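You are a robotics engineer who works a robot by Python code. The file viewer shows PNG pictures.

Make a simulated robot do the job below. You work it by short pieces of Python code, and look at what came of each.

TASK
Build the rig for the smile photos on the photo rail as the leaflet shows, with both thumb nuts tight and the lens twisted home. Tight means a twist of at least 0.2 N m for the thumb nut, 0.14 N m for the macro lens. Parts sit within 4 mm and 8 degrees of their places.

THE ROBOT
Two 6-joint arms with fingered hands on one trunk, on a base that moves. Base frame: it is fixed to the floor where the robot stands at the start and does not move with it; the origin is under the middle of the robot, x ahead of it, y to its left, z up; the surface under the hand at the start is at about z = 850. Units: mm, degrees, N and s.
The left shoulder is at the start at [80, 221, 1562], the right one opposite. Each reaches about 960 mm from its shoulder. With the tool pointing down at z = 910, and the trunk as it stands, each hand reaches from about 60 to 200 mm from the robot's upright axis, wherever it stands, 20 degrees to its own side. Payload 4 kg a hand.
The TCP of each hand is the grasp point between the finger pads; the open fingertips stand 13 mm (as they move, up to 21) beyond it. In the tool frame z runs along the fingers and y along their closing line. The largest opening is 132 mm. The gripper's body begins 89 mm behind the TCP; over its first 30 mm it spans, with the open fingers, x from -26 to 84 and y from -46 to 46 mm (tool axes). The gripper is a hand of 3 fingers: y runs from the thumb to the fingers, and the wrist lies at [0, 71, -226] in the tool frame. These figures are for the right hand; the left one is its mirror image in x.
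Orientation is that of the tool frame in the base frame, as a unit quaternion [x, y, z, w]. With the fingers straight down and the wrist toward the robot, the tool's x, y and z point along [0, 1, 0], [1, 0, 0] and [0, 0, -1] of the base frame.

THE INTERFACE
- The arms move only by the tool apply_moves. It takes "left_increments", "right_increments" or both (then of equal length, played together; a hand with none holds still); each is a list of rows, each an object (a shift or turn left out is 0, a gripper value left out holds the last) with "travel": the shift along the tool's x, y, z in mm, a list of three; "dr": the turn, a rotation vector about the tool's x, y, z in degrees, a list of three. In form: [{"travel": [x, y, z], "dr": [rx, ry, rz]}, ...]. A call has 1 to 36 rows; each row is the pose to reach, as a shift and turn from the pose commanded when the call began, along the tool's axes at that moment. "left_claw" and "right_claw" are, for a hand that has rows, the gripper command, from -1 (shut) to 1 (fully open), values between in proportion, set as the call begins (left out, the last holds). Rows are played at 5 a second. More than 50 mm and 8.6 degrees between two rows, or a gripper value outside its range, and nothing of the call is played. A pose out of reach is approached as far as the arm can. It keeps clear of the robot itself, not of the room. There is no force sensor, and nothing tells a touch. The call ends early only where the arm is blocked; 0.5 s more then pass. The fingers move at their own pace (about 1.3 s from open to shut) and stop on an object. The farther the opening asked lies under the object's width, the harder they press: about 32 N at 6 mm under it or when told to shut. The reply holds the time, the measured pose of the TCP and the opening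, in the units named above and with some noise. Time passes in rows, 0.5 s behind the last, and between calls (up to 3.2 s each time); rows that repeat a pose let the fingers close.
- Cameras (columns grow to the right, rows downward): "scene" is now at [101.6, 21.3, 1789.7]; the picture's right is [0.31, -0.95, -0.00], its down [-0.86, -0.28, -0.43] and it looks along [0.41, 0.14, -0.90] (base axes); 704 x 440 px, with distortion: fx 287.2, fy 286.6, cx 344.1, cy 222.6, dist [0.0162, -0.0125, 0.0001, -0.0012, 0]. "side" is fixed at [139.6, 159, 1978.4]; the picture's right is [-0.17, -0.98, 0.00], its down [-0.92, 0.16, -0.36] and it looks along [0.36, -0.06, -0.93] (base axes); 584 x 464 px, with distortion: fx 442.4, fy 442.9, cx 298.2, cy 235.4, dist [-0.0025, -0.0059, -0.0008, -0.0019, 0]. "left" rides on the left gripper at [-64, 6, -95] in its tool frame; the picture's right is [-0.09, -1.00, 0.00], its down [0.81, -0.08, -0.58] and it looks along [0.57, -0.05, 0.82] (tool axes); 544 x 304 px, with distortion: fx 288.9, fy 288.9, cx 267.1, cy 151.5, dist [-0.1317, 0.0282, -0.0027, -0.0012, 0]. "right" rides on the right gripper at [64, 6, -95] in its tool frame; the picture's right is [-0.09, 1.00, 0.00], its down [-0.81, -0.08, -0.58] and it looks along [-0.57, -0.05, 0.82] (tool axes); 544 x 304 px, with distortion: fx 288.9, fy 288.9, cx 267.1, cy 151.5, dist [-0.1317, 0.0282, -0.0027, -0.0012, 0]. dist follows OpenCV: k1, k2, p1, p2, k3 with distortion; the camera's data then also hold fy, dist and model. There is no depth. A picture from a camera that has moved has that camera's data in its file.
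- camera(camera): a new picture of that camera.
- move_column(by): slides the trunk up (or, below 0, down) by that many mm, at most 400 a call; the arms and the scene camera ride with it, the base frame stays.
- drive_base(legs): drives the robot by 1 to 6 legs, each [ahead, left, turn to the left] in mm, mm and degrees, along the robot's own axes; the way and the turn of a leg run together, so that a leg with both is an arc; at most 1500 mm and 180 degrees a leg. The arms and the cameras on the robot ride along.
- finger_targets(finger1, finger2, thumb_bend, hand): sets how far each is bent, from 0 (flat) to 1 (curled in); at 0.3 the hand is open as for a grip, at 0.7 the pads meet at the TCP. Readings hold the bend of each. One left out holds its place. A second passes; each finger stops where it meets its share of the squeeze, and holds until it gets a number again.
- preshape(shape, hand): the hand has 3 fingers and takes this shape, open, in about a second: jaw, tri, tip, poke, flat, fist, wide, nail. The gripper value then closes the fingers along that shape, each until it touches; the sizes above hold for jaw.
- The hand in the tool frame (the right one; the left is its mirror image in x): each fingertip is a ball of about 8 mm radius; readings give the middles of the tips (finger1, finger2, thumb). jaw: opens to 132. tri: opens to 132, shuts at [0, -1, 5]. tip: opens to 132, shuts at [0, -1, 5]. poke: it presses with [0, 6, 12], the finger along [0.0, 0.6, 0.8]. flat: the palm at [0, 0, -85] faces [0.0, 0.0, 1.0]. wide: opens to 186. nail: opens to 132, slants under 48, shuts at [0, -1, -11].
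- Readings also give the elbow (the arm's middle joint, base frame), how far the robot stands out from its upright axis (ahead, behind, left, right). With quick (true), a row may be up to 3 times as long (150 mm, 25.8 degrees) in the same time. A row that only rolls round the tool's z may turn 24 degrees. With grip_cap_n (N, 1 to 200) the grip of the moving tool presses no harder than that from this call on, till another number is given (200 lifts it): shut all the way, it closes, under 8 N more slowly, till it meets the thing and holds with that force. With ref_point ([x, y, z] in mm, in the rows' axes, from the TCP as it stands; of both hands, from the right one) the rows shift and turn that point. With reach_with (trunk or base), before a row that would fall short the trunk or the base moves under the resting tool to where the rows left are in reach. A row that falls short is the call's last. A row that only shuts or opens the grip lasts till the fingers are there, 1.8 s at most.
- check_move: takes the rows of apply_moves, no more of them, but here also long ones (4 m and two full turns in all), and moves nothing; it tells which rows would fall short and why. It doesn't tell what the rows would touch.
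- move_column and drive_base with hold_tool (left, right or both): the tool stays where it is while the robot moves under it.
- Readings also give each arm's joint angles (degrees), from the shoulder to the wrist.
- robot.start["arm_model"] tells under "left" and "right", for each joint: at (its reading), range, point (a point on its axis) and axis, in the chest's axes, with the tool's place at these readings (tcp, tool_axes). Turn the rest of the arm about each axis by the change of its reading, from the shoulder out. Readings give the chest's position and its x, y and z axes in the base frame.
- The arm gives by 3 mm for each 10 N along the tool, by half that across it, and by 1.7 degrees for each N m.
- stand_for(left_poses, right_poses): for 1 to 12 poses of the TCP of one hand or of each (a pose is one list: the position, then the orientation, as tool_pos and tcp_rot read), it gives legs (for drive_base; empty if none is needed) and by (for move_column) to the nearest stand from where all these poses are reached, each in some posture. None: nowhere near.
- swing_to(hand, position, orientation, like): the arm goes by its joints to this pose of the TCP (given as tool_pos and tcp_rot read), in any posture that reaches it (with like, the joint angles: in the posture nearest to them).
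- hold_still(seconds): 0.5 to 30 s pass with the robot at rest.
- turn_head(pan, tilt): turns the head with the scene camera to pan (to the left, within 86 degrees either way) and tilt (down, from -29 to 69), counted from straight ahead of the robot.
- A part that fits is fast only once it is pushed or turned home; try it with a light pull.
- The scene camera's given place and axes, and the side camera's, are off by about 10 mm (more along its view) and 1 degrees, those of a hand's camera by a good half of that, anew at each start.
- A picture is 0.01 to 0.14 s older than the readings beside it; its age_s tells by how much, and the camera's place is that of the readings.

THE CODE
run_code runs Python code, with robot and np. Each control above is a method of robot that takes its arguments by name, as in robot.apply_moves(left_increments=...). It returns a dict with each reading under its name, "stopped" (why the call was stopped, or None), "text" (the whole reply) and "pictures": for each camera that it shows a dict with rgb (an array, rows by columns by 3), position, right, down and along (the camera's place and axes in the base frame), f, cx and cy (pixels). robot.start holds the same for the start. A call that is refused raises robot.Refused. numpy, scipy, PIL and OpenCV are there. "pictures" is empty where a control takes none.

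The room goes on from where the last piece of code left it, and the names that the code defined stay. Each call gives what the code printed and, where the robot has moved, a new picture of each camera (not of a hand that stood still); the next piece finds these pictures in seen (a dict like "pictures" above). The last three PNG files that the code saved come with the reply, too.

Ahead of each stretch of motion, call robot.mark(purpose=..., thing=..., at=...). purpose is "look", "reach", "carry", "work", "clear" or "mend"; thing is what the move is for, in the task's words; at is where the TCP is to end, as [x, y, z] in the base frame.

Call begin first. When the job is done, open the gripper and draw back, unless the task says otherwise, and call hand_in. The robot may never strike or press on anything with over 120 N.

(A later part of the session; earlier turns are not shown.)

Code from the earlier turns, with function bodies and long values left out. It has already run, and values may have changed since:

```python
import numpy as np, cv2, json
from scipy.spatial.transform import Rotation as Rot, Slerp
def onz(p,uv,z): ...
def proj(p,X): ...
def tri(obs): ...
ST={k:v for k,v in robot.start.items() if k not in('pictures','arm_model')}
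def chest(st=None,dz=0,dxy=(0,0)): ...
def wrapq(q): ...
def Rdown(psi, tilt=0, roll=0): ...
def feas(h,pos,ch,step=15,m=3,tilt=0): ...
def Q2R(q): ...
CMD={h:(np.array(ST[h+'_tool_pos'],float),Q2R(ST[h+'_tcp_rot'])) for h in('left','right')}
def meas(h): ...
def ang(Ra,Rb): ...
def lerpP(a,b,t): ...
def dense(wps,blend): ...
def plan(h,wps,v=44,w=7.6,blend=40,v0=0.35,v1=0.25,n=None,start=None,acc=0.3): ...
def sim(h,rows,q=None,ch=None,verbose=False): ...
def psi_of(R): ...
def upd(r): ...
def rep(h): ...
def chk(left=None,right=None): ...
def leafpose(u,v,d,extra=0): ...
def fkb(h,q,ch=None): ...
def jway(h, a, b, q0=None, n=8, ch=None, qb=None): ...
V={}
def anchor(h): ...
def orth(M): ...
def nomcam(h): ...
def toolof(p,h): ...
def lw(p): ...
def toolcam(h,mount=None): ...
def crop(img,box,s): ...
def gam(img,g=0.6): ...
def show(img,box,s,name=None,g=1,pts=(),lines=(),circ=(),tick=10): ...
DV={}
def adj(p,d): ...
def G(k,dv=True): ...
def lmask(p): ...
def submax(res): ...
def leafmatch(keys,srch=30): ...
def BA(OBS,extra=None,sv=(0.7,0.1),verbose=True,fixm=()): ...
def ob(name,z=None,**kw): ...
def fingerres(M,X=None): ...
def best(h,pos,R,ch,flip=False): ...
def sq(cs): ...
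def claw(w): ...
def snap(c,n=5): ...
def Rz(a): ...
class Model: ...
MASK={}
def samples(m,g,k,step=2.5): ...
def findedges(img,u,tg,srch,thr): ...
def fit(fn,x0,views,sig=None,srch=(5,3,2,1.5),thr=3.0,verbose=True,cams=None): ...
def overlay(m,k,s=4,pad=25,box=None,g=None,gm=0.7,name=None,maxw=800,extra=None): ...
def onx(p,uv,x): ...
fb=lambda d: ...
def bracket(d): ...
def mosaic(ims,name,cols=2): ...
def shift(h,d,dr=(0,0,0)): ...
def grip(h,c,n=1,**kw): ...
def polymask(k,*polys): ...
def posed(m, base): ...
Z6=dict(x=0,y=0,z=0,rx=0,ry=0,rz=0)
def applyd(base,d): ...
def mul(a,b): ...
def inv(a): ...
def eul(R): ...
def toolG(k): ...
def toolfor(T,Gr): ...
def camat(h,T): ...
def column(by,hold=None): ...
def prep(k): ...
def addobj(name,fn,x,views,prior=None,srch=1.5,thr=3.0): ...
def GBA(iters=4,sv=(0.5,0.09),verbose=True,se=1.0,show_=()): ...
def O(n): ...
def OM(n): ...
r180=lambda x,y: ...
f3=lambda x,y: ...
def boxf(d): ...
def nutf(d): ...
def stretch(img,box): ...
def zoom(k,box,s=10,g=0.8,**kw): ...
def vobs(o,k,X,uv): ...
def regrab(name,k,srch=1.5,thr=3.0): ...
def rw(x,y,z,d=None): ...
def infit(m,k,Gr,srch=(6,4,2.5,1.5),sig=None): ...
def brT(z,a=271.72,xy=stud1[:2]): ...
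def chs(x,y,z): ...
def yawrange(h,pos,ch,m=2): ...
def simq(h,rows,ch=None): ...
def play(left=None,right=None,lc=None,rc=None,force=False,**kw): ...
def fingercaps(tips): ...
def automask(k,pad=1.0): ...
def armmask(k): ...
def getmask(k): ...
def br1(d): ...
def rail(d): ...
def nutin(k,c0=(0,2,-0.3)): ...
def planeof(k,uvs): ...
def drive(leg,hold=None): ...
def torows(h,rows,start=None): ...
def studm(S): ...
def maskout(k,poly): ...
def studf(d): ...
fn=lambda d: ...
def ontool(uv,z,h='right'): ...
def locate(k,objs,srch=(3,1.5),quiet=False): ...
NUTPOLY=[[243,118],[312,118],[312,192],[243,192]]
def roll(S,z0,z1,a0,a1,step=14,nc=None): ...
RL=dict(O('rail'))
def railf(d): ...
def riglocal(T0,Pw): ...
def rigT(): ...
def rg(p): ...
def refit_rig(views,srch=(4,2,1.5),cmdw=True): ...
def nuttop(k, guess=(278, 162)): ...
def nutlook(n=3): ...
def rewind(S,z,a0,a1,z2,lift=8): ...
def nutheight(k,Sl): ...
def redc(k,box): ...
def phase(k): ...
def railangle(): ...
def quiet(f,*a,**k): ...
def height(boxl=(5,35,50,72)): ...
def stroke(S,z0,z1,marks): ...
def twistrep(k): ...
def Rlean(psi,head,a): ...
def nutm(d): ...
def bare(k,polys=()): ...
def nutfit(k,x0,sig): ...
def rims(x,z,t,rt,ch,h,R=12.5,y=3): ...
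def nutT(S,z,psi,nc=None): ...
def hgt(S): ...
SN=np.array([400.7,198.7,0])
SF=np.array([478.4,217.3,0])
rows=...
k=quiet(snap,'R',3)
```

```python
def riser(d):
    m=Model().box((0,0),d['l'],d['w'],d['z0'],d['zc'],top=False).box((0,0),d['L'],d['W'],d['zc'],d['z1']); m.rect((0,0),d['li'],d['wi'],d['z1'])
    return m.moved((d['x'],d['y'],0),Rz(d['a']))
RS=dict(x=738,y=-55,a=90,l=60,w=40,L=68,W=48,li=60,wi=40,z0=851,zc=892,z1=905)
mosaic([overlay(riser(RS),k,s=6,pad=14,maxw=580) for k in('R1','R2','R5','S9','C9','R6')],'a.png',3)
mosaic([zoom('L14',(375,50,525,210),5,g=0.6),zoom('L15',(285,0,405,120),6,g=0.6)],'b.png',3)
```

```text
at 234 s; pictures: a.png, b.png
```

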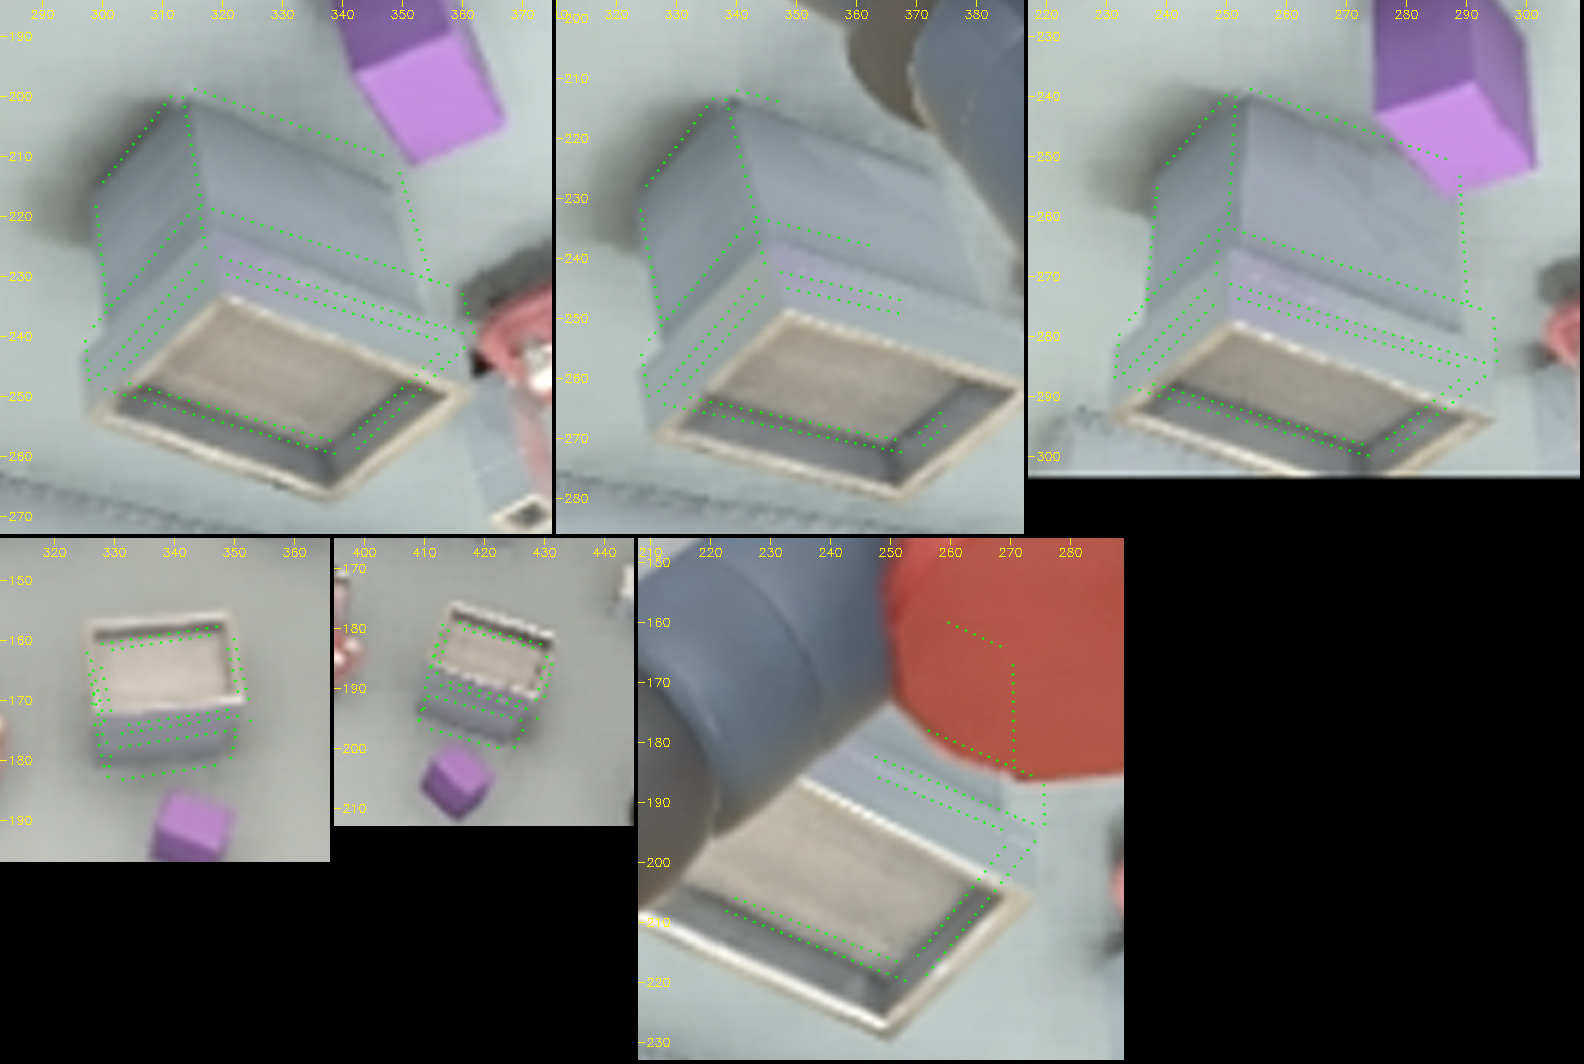

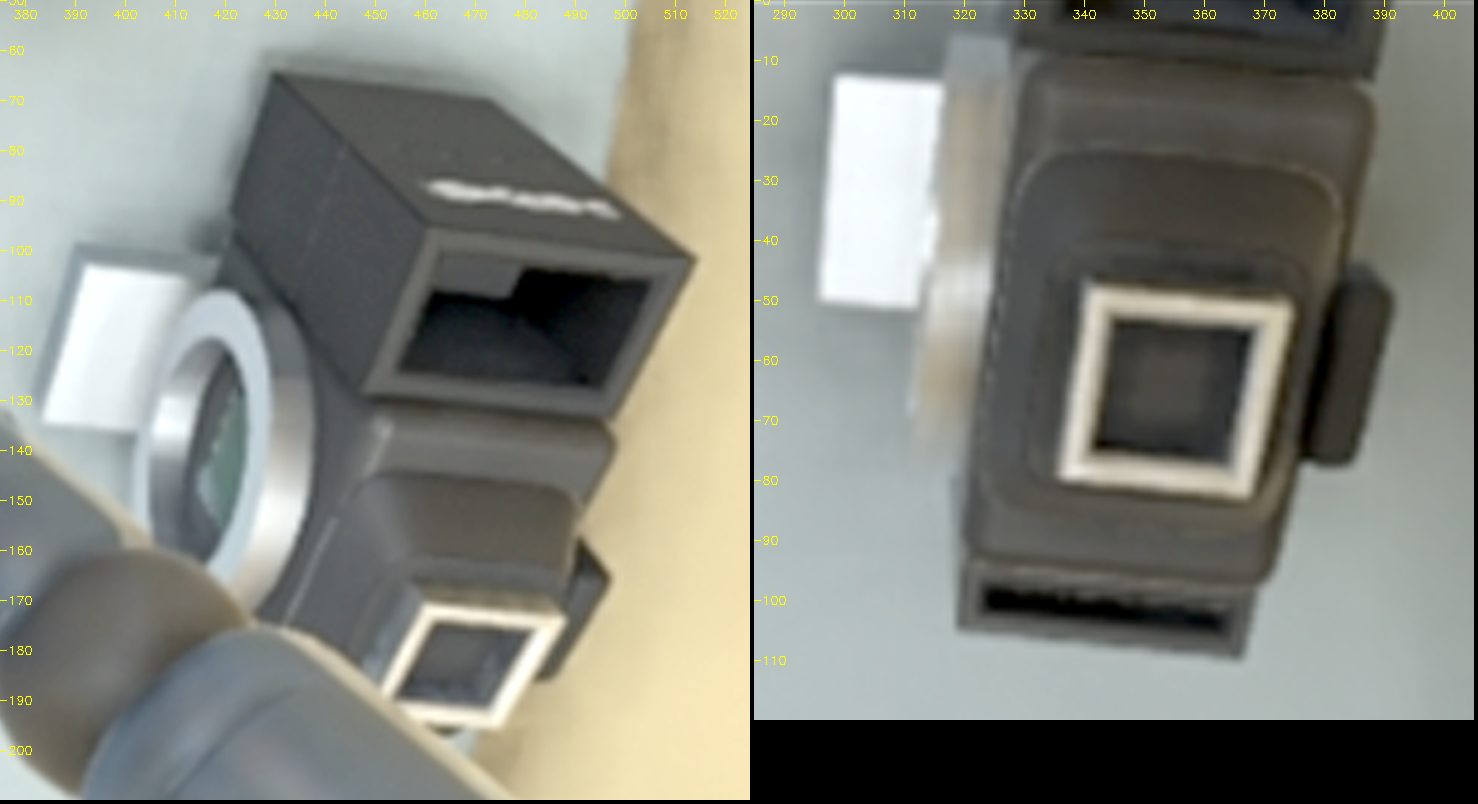

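```python
RS.update(z1=916,zc=900,x=740.5,y=-55,a=86)
maskout('R6',NUTPOLY); maskout('R5',[[268,210],[305,210],[305,260],[268,260]])
RS=fit(riser,RS,['R1','R2','R5','R6','S9'],sig={'z0':0.7},srch=(4,2.5,1.5))
a,b=G('L14'),G('L15')
for n,p,q in[('shoe nf',(459.3,169.8),(340.3,46.8)),('shoe nb',(488,174),(375,50)),('shoe fb',(474.7,195.7),(367.7,83)),('plate n',(392.5,102.5),(298.3,12.3)),('plate f',(383.7,134.3),(295.8,49.5)),('grip fb',(497,133.8),(388,13)),('grip ff',(447,129),(328.5,8))]:
    print(n,*tri([(a,p),(b,q)]))
print(onz(a,np.array([(429.7,64.3),(473,69.8),(421,93)]),860),onz(a,np.array([(390.3,98.3)]),851))
mosaic([overlay(riser(RS),k,s=6,pad=8,maxw=580) for k in('R1','R5','R6')],'a.png',3)
```

```text
x=743.32(0.40) y=-53.19(0.28) a=84.94(0.32) l=59.10(0.54) w=40.62(0.62) L=67.61(0.45) W=47.91(0.38) li=60.40(0.51) wi=41.20(0.43) z0=850.64(0.48) zc=895.25(0.42) z1=911.46(0.35) | n {'R1': (168, 169), 'R2': (119, 119), 'R5': (134, 135), 'R6': (74, 74), 'S9': (73, 78)} med 0.23
shoe nf [511.   595.38 963.05] [0.5, 0.5]
shoe nb [516.13 620.31 964.28] [0.0, 0.0]
shoe fb [541.83 615.55 962.97] [0.6, 0.6]
plate n [496.56 561.2  860.33] [0.8, 0.8]
plate f [535.09 553.5  862.02] [0.4, 0.4]
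grip fb [495.47 635.54 936.65] [0.2, 0.2]
grip ff [485.87 589.51 938.91] [0.5, 0.5]
[[456.63 597.32 860.  ]
 [466.08 642.65 860.  ]
 [487.56 591.52 860.  ]] [[495.21 561.37 851.  ]]
at 234 s; pictures: a.png
```

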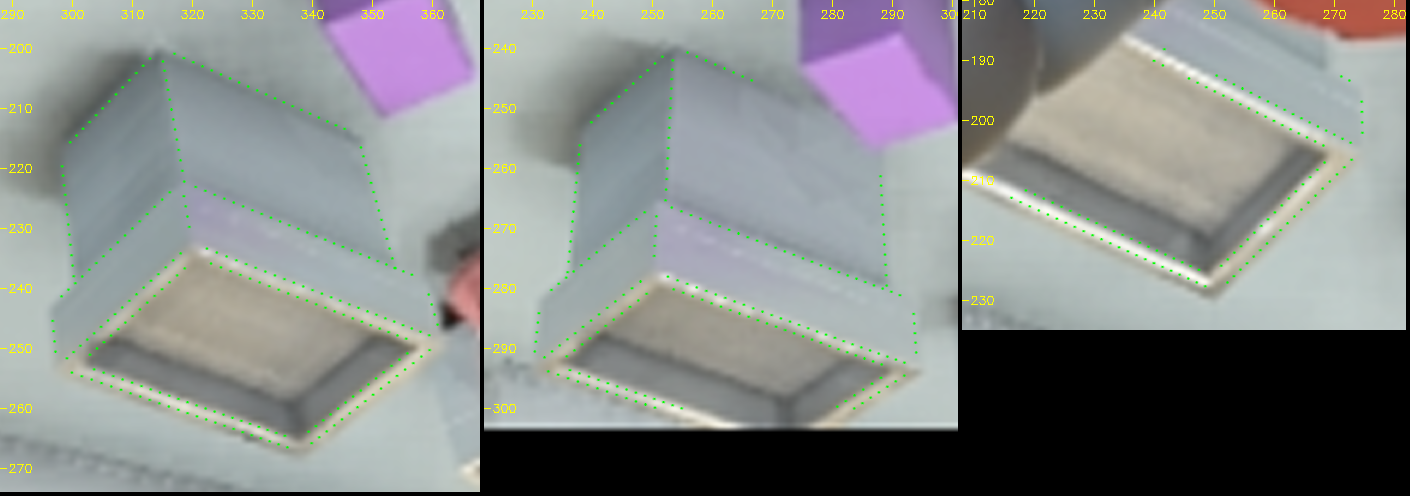

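```python
robot.mark(purpose='reach',thing='riser block',at=[743,-53,908])
p,R=CMD['right']; shift('right',(0,0,-0.5))
quiet(play,right=[CMD['right']]*2,rc=claw(42))
Xr=(np.array([743.3,-53.2,950.+105]),Rdown(-95))
rr=plan('right',[(p+[0,0,50],R),((600,90,1020),Rdown(-90)),Xr],blend=[25,80]); q=sim('right',rr); sim('right',[(Xr[0]-[0,0,150],Xr[1])],q,chest(dz=-105))
r=play(right=rr,rc=claw(84))
column(-105,'left')
k=snap('R'); snap('C'); automask(k)
addobj('riser',riser,RS,['R1','R2','R5','R6'],prior={'z0':(850.8,0.5)}); locate(k,['riser']); regrab('riser',k)
GBA(2,verbose=False,show_=['riser']); print(toolG(k)[0]-CMD['right'][0])
mosaic([overlay(OM('riser'),k,s=4,pad=30)],'a.png',3)
```

```text
right rows 13 min margin 29 at 9, end 30, ik err 0.0, max dq 7 end q [ -4.  38.  52.  40. -85.  97.]
right rows 1 min margin 37 at 0, end 37, ik err 0.0, max dq 11 end q [ -4.  40.  41.  41. -78.  91.]
t 239.4
 right pos [ 744.5  -53.7 1054.1] err [ 1.2 -0.5 -0.9] rot err [-0.   -0.11  0.19] psi -94.8 w 83.1 q [ -4.  38.  54.  40. -86.  97.]
 left pos [ 498.4  525.8 1087.1] err [-1.2  0.3  0.9] rot err [0. 0. 0.] psi -104.4 w 46.2 q [  30.    2.  129.  -23.  -88. -139.]
 right pos [745.4 -54.7 949. ] err [ 2.1 -1.5 -1. ] rot err [-0.   -0.11  0.19] psi -94.8 w 83.1 q [ -4.  38.  54.  40. -86.  98.]
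t 241.7 None [59.1, 56.3, 1479.0]
R68 tool [744.64 -54.19 949.1 ] -cmd [ 1.34 -0.99 -0.9 ] [ 0.   -0.09  0.15]
 located R68 [743.55 -54.47 947.63] -cmd [ 0.25 -1.27 -2.37] [-0.01 -0.17  0.14] n 404 med 0.24
riser x=743.67(0.43) y=-52.89(0.37) a=85.00(0.15) l=59.70(0.35) w=40.41(0.38) L=67.94(0.24) W=48.51(0.19) li=60.74(0.25) wi=41.47(0.18) z0=850.78(0.44) zc=895.35(0.54) z1=911.71(0.49)
[ 1.12 -1.01 -1.38]
at 242 s; pictures: scene, right, side, a.png
```

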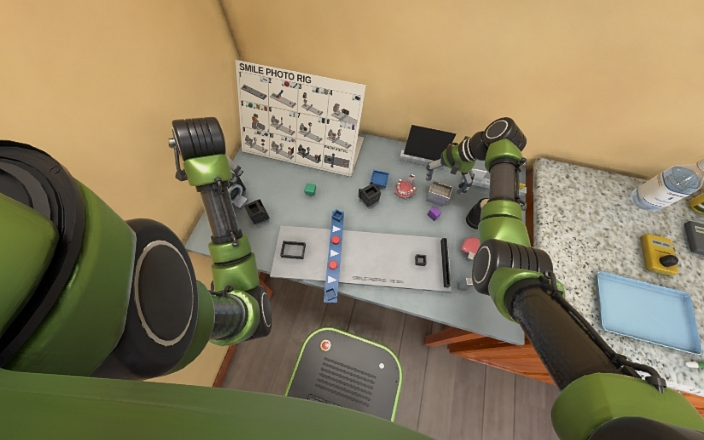

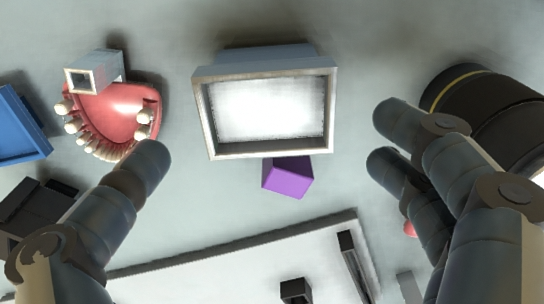

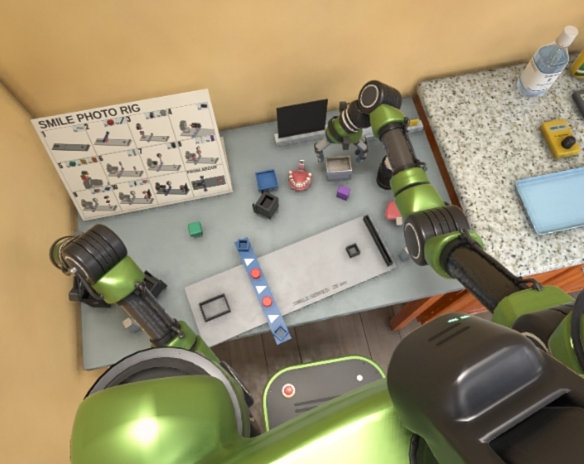

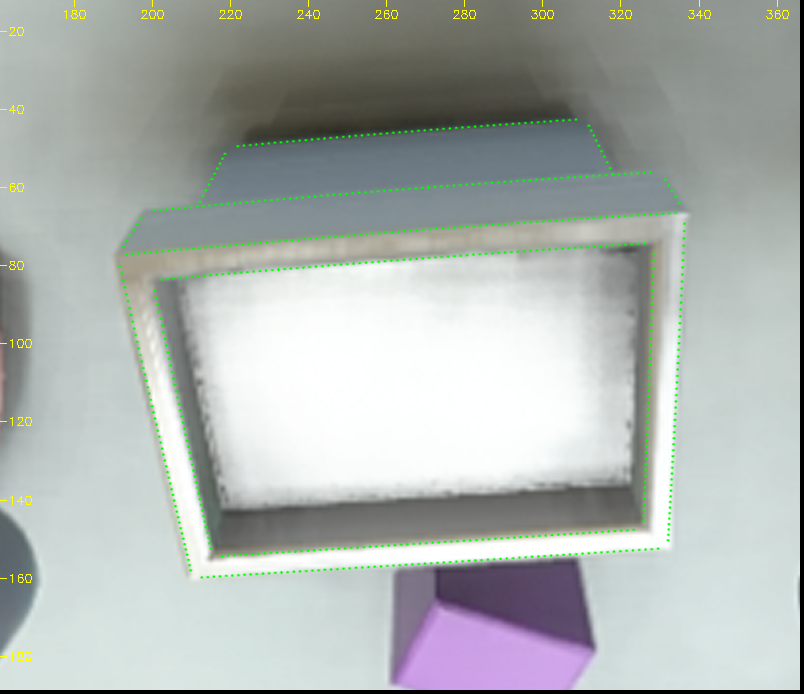

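```python
def recal(h,k,f=0.8):
    T=toolG(k); c=V[k]['cmd']; shift(h,(T[0]-c[0])*f,np.degrees(Rot.from_matrix(T[1]@c[1].T).as_rotvec())*f*0.7)
def local(fn,d,z0):
    T=(np.array([d['x'],d['y'],z0]),Rz(d['a'])); return fn(d).moved(*inv(T)),T
def occl(k,m,pad=3):
    # hide a held part's outline in the view's mask
    g=G(k); msk=getmask(k).copy()
    for c,A,hh in m.occ:
        P_=np.array([c+A@(hh*[i,j,l]) for i in(-1,1) for j in(-1,1) for l in(-1,1)]); cv2.fillConvexPoly(msk,cv2.convexHull(proj(g,P_).round().astype(np.int32)),0)
    for a,b,r_ in m.ocyl:
        ax=(b-a)/np.linalg.norm(b-a); e1=np.cross(ax,[0.3,0.5,0.8]); e1/=np.linalg.norm(e1); e2=np.cross(ax,e1)
        P_=np.array([o+r_*(np.cos(t)*e1+np.sin(t)*e2) for o in(a,b) for t in np.linspace(0,6.28,16)]); cv2.fillConvexPoly(msk,cv2.convexHull(proj(g,P_).round().astype(np.int32)),0)
    MASK[k]=cv2.erode(msk,np.ones((2*pad+1,2*pad+1),np.uint8))
def held(m,k,Gr,srch=(4,2.5,1.5),sig=None,hide=True):
    kb=k+'h'; V[kb]=V[k]; DV[kb]=DV.get(k,np.zeros(6)); automask(kb,0.3)
    sig=sig or {'x':2,'y':2,'z':1.5,'rx':2,'ry':2,'rz':2}
    T0=mul(toolG(k),Gr); d=fit(posed(m,T0),Z6,[kb],srch=srch,sig=sig); T1=applyd(T0,d); G1=mul(inv(toolG(k)),T1)
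    if hide: automask(k); occl(k,m.moved(*T1))
    return G1
def where(k,Gr): T=mul(toolG(k),Gr); print('  part',T[0],eul(T[1])); return T
def railT(): d=O('railonly'); return np.array([d['x'],d['y'],0]),Rz(d['a'])
def onrail(x,y,z,a=0): return mul(railT(),(np.array([x,y,z],float),Rz(a)))
recal('right','R68')
mRis,TR=local(riser,O('riser'),O('riser')['z0'])
X=(np.r_[TR[0][:2],907.5],Rdown(-95)); quiet(play,right=plan('right',[X],v=22)); rep('right')
r=grip('right',-1); k=snap('R'); GR=held(mRis,k,mul(inv(toolG(k)),TR)); where(k,GR); print(GR[0])
robot.mark(purpose='carry',thing='riser block',at=[410,332,922])
TS=onrail(RL['cx'],0,RL['z'],180); print(TS[0],eul(TS[1]))
def above(T,h): return T[0]+[0,0,h],T[1]
X=toolfor(above(TS,32),GR); p,R=CMD['right']
rr=plan('right',[(p+[0,0,85],R),(X[0]+[25,-25,55],X[1]),X],blend=[45,40],v=40); sim('right',rr)
r=play(right=rr); k=snap('R'); GR=held(mRis,k,GR); locate(k,['railonly']); T=where(k,GR)
mosaic([overlay(mRis.moved(*T),k+'h',s=4,box=(150,20,400,240),extra=OM('railonly'),g=G(k),maxw=1000)],'a.png',3)
```

```text
right pos [745.1 -54.4 908.1] err [ 1.43 -1.51  0.6 ] rot err [-0.   -0.   -0.27] psi -95.3 w 83.1 q [ -4.  39.  45.  40. -79.  93.]
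t 244.4
 right pos [745.1 -54.3 907.6] err [ 1.43 -1.41  0.1 ] rot err [-0.   -0.   -0.27] psi -95.3 w 62.3 q [ -4.  39.  45.  40. -79.  93.]
  tips [[11.7, 41.0, 6.2], [-12.2, 40.7, 5.3], [0.2, -37.9, 2.8]] [0.5, 0.5, 0.51]
R69 tool [744.2  -53.47 907.02] -cmd [ 0.53 -0.59 -0.48] [-0.01 -0.04 -0.22]
x=0.40(0.11) y=-1.58(0.20) z=0.75(0.13) rx=-1.66(0.25) ry=-0.09(0.08) rz=0.97(0.16) | n {'R69h': (435, 463)} med 0.47
  part [744.07 -54.47 851.53] [85.97  1.65 -0.22]
[-0.08  1.   55.49]
[409.64 332.15 864.46] [103.5   0.    0. ]
right rows 18 min margin 22 at 5, end 41, ik err 0.0, max dq 8 end q [-55.  21.  81.  31. -73. 131.]
t 249.1
 right pos [410.7 331.8 949.8] err [ 0.65  0.16 -2.16] rot err [ 0.07  0.42 -0.01] psi -77.7 w 62.0 q [-55.  21.  81.  31. -73. 132.]
R70 tool [410.18 332.62 950.2 ] -cmd [ 0.13  0.98 -1.76] [-0.    0.34 -0.07]
x=0.36(0.10) y=0.60(0.16) z=0.51(0.11) rx=1.98(0.20) ry=0.54(0.09) rz=-0.76(0.14) | n {'R70h': (456, 457)} med 0.32
 located R70 [409.83 333.41 950.56] -cmd [-0.22  1.77 -1.4 ] [ 0.07  0.32 -0.04] n 167 med 0.33
  part [409.47 334.58 895.57] [102.69  -2.19   0.38]
at 249 s; pictures: scene, right, side, a.png
```

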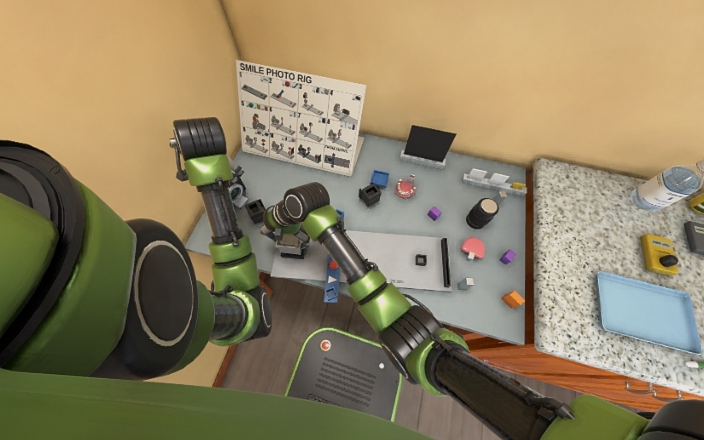

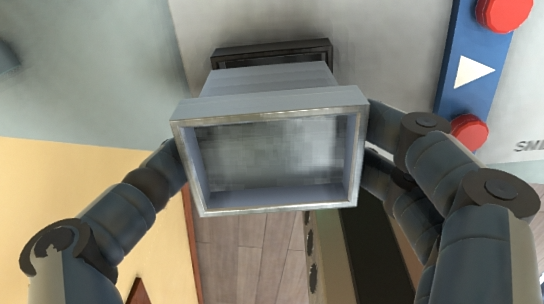

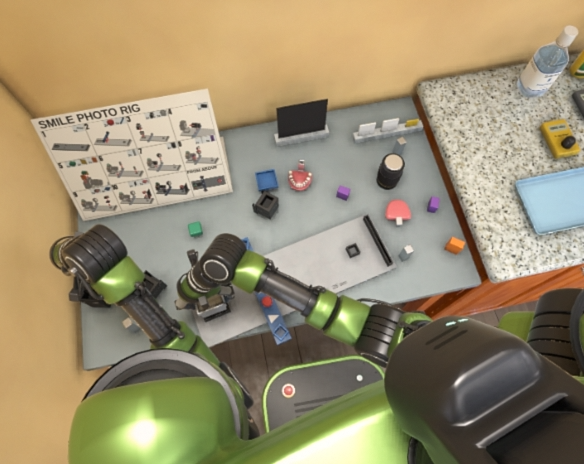

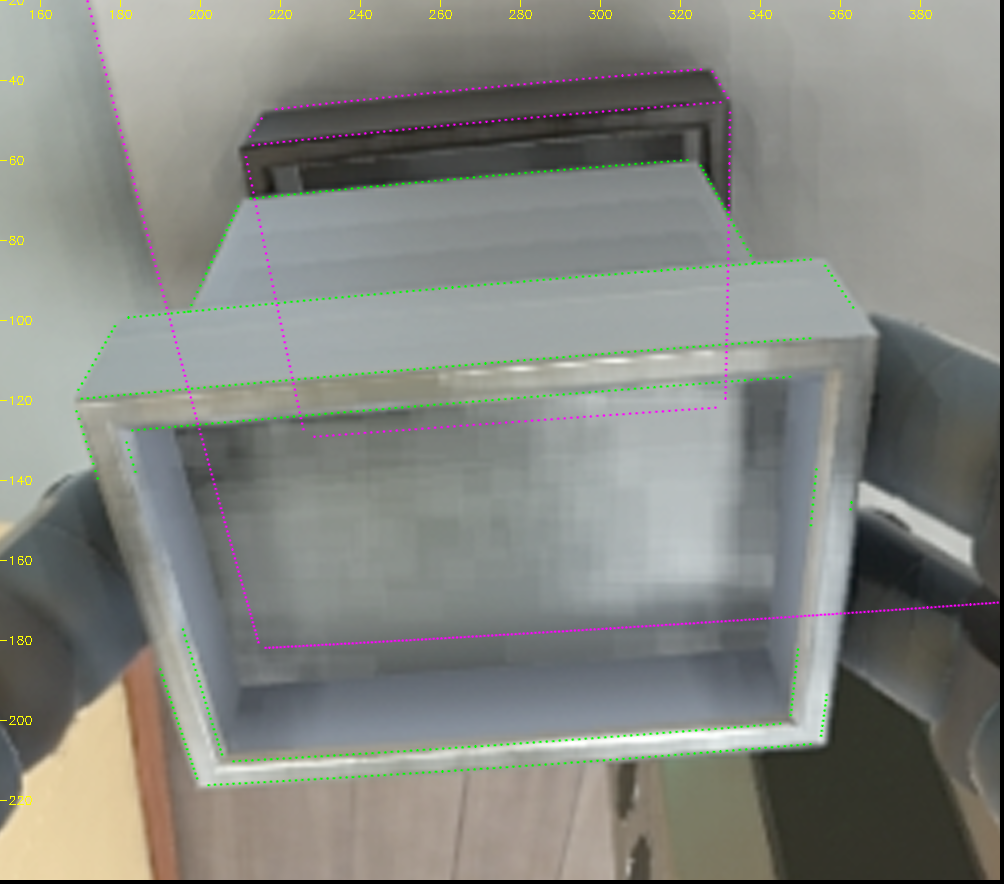

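```python
recal('right','R70')
TS=(TS[0]+[-0.1,0.4,0],TS[1])
def insert(h,TS,Gr,clear,press=3,v=7,vfast=14):
    Xa=toolfor(above(TS,clear),Gr); Xb=toolfor(above(TS,-press),Gr)
    rows=plan(h,[Xa],v=vfast,w=3,v1=0.4)+[Xa]; rows+=plan(h,[Xb],start=Xa,v=v,v0=0.5,v1=0.4)
    return play(**{h:rows})
r=insert('right',TS,GR,23,4)
k=snap('R'); GR=held(mRis,k,GR); locate(k,['railonly']); T=where(k,GR)
```

```text
t 251.5
 right pos [410.3 332.7 922.1] err [ 1.23 -0.64  6.65] rot err [-0.11 -0.31 -0.2 ] psi -77.1 w 62.1 q [-56.  22.  75.  29. -70. 130.]
R71 tool [409.36 333.42 921.94] -cmd [0.3  0.09 6.49] [-0.13 -0.31 -0.25]
x=-0.16(0.13) y=-0.49(0.18) z=0.83(0.11) rx=-0.33(0.23) ry=0.23(0.10) rz=0.10(0.15) | n {'R71h': (436, 452)} med 0.31
 located R71 [409.41 334.01 921.16] -cmd [0.34 0.67 5.71] [-0.04 -0.36 -0.18] n 118 med 0.22
  part [410.06 332.69 867.  ] [103.41   0.38  -0.04]
at 252 s; pictures: scene, right, side
```

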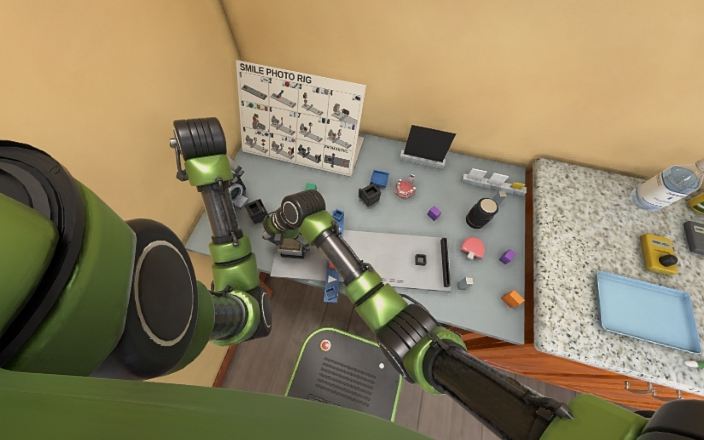

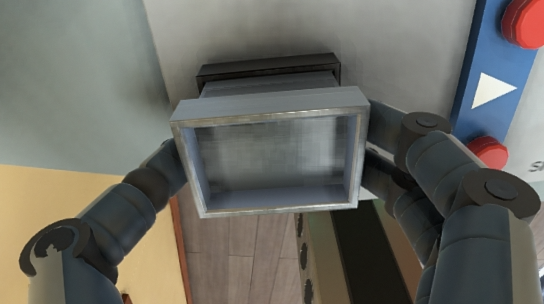

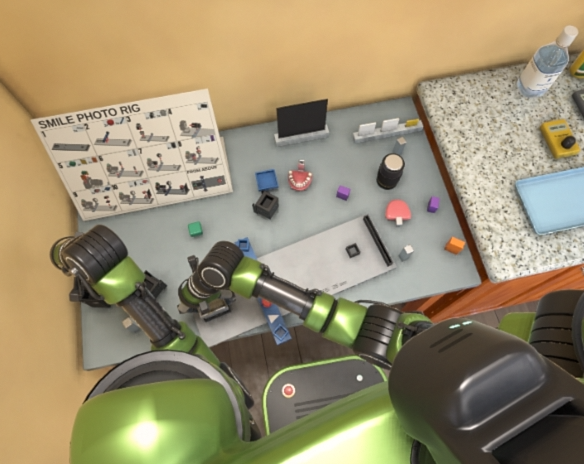

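```python
p,R=CMD['right']
quiet(play,right=[(p+[0,0,4],R),(p+[0,0,7],R),(p+[0,0,9],R)]); rep('right')
k=snap('R'); GR=held(mRis,k,GR); locate(k,['railonly']); T=where(k,GR)
```

```text
right pos [410.2 332.3 925.6] err [ 1.13 -1.04  1.15] rot err [-0.01 -0.19 -0.2 ] psi -77.1 w 61.9 q [-56.  22.  76.  29. -71. 130.]
R72 tool [409.83 332.52 925.73] -cmd [ 0.76 -0.82  1.28] [-0.08 -0.15 -0.22]
x=-0.42(0.10) y=0.13(0.17) z=-0.55(0.11) rx=0.15(0.22) ry=0.53(0.09) rz=0.03(0.15) | n {'R72h': (447, 453)} med 0.29
 located R72 [409.86 333.52 925.41] -cmd [0.79 0.18 0.96] [ 0.02 -0.18 -0.19] n 118 med 0.18
  part [409.94 332.38 870.7 ] [103.44   0.02   0.6 ]
at 253 s; pictures: scene, right, side
```

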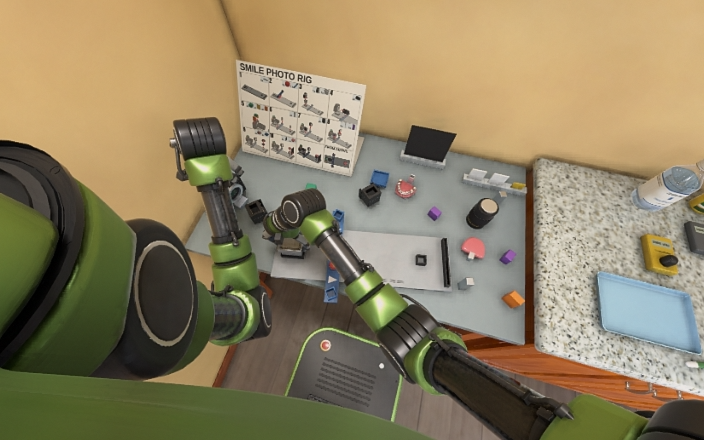

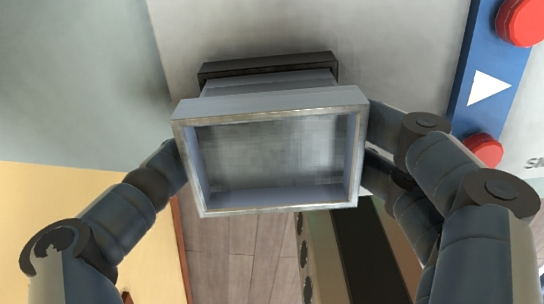

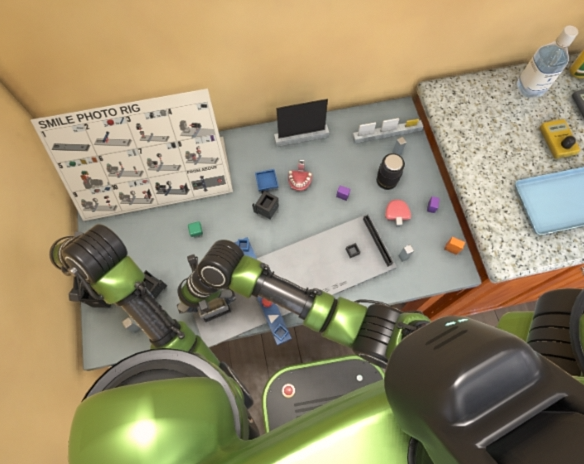

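```python
p,R=CMD['right']
quiet(play,right=[(p+[0,0,-z],R) for z in(4,8,11,13.5)]); rep('right')
k=snap('R'); GR=held(mRis,k,GR); locate(k,['railonly']); T=where(k,GR); print(GR[0])
mosaic([overlay(mRis.moved(*T),k+'h',s=5,box=(180,35,360,135),extra=OM('railonly'),g=G(k),maxw=900),zoom('R71',(180,35,360,135),5)],'a.png',3)
```

```text
right pos [409.9 333.3 921.1] err [ 0.83 -0.04 10.15] rot err [ 0.01 -0.42 -0.31] psi -77.3 w 62.0 q [-56.  22.  75.  29. -70. 130.]
R73 tool [409.52 333.97 921.08] -cmd [ 0.45  0.63 10.13] [-0.01 -0.46 -0.21]
x=0.23(0.13) y=-0.68(0.17) z=1.15(0.11) rx=-0.31(0.22) ry=-0.34(0.10) rz=-0.02(0.15) | n {'R73h': (436, 449)} med 0.29
 located R73 [409.42 334.29 920.57] -cmd [0.35 0.95 9.62] [ 0.02 -0.48 -0.19] n 117 med 0.15
  part [410.01 332.47 867.01] [103.41   0.47   0.05]
[-0.16  1.43 53.58]
at 254 s; pictures: scene, right, side, a.png
```

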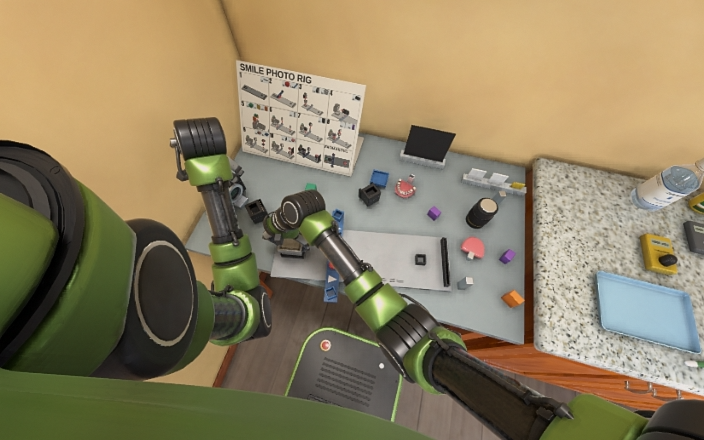

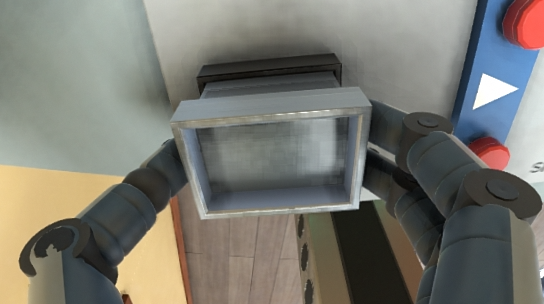

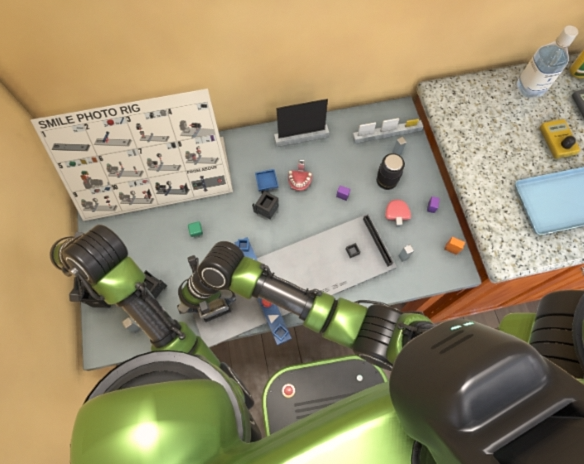

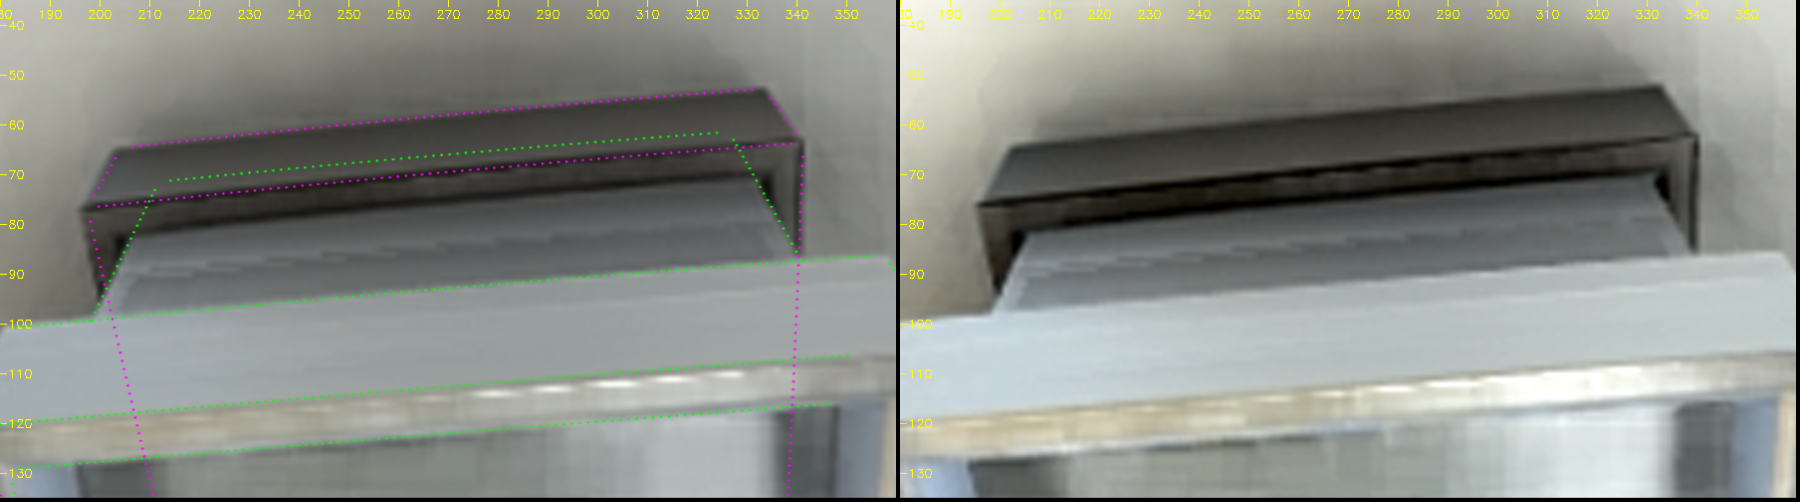

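```python
import inspect
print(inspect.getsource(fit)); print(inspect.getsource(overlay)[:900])
kc=snap('C'); ks=snap('S')
mosaic([show(V[kc]['rgb'],(0,0,704,440),2.4,tick=50)],'a.png',1)
mosaic([show(V[ks]['rgb'],(0,0,584,464),2.6,tick=50)],'b.png',1)
mosaic([show(V['L14']['rgb'],(0,0,544,304),1.6,tick=50),show(V['L15']['rgb'],(0,0,544,304),1.6,tick=50),show(V['L20']['rgb'],(0,0,544,304),1.6,tick=50),show(V['R73']['rgb'],(0,0,544,304),1.6,tick=50)],'c.png',2)
rep('left');rep('right')
print(ST['text'])
```

```text
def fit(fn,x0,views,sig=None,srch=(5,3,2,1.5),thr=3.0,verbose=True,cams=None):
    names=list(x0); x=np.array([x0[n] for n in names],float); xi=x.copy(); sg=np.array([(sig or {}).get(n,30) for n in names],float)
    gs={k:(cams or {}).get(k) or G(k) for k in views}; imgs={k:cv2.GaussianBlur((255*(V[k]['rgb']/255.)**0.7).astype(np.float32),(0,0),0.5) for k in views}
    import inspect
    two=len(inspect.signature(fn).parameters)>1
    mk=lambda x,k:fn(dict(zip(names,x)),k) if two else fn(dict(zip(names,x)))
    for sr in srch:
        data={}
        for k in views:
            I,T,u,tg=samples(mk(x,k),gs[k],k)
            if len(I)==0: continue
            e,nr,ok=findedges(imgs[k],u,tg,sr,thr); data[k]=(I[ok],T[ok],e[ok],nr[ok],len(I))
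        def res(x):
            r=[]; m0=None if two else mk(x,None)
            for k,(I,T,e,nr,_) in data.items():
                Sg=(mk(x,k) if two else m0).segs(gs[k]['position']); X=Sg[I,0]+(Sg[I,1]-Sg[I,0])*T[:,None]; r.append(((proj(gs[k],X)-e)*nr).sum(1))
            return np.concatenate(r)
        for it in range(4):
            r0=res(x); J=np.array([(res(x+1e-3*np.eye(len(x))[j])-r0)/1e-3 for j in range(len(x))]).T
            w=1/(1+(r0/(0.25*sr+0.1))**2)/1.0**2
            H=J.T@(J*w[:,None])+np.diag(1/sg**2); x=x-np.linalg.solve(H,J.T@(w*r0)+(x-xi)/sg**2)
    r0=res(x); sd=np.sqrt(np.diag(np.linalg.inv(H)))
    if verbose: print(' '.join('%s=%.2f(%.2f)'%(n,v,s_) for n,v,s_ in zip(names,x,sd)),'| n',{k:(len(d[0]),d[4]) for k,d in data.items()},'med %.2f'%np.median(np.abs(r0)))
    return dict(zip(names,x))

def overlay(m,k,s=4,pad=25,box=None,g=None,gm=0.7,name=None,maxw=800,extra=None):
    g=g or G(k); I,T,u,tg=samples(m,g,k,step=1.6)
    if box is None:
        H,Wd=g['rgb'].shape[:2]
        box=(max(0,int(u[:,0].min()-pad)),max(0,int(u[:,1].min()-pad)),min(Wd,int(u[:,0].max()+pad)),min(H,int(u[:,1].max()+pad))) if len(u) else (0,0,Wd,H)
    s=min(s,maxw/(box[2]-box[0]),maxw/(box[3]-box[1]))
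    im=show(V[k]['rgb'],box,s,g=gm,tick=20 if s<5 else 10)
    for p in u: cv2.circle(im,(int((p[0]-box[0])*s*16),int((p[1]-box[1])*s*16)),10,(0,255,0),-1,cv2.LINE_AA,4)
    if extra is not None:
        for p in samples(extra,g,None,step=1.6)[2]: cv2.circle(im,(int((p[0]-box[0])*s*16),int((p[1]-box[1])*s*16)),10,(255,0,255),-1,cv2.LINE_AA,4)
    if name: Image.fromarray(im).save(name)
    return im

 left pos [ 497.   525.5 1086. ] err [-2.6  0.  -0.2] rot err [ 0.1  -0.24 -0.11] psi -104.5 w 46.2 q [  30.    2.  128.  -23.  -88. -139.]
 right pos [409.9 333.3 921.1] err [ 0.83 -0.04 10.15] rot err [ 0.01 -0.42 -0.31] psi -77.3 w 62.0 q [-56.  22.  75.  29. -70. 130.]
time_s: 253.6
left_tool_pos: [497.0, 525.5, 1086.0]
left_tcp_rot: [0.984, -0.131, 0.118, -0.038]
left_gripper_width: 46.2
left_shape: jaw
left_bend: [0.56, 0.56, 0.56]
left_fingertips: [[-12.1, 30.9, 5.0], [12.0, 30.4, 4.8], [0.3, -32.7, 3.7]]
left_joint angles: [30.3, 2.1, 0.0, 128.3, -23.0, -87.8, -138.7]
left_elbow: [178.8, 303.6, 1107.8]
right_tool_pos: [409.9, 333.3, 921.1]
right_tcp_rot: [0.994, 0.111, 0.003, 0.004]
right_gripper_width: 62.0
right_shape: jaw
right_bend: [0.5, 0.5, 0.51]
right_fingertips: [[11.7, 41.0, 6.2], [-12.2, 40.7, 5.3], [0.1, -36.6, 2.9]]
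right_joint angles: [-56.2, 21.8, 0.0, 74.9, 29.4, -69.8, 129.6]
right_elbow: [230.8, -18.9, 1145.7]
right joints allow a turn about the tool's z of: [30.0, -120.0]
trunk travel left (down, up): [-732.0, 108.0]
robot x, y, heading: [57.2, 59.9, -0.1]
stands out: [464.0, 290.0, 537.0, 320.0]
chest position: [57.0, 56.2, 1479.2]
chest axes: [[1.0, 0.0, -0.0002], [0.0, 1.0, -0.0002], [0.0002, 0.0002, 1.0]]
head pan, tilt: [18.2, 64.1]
at 254 s; pictures: a.png, b.png, c.png
```

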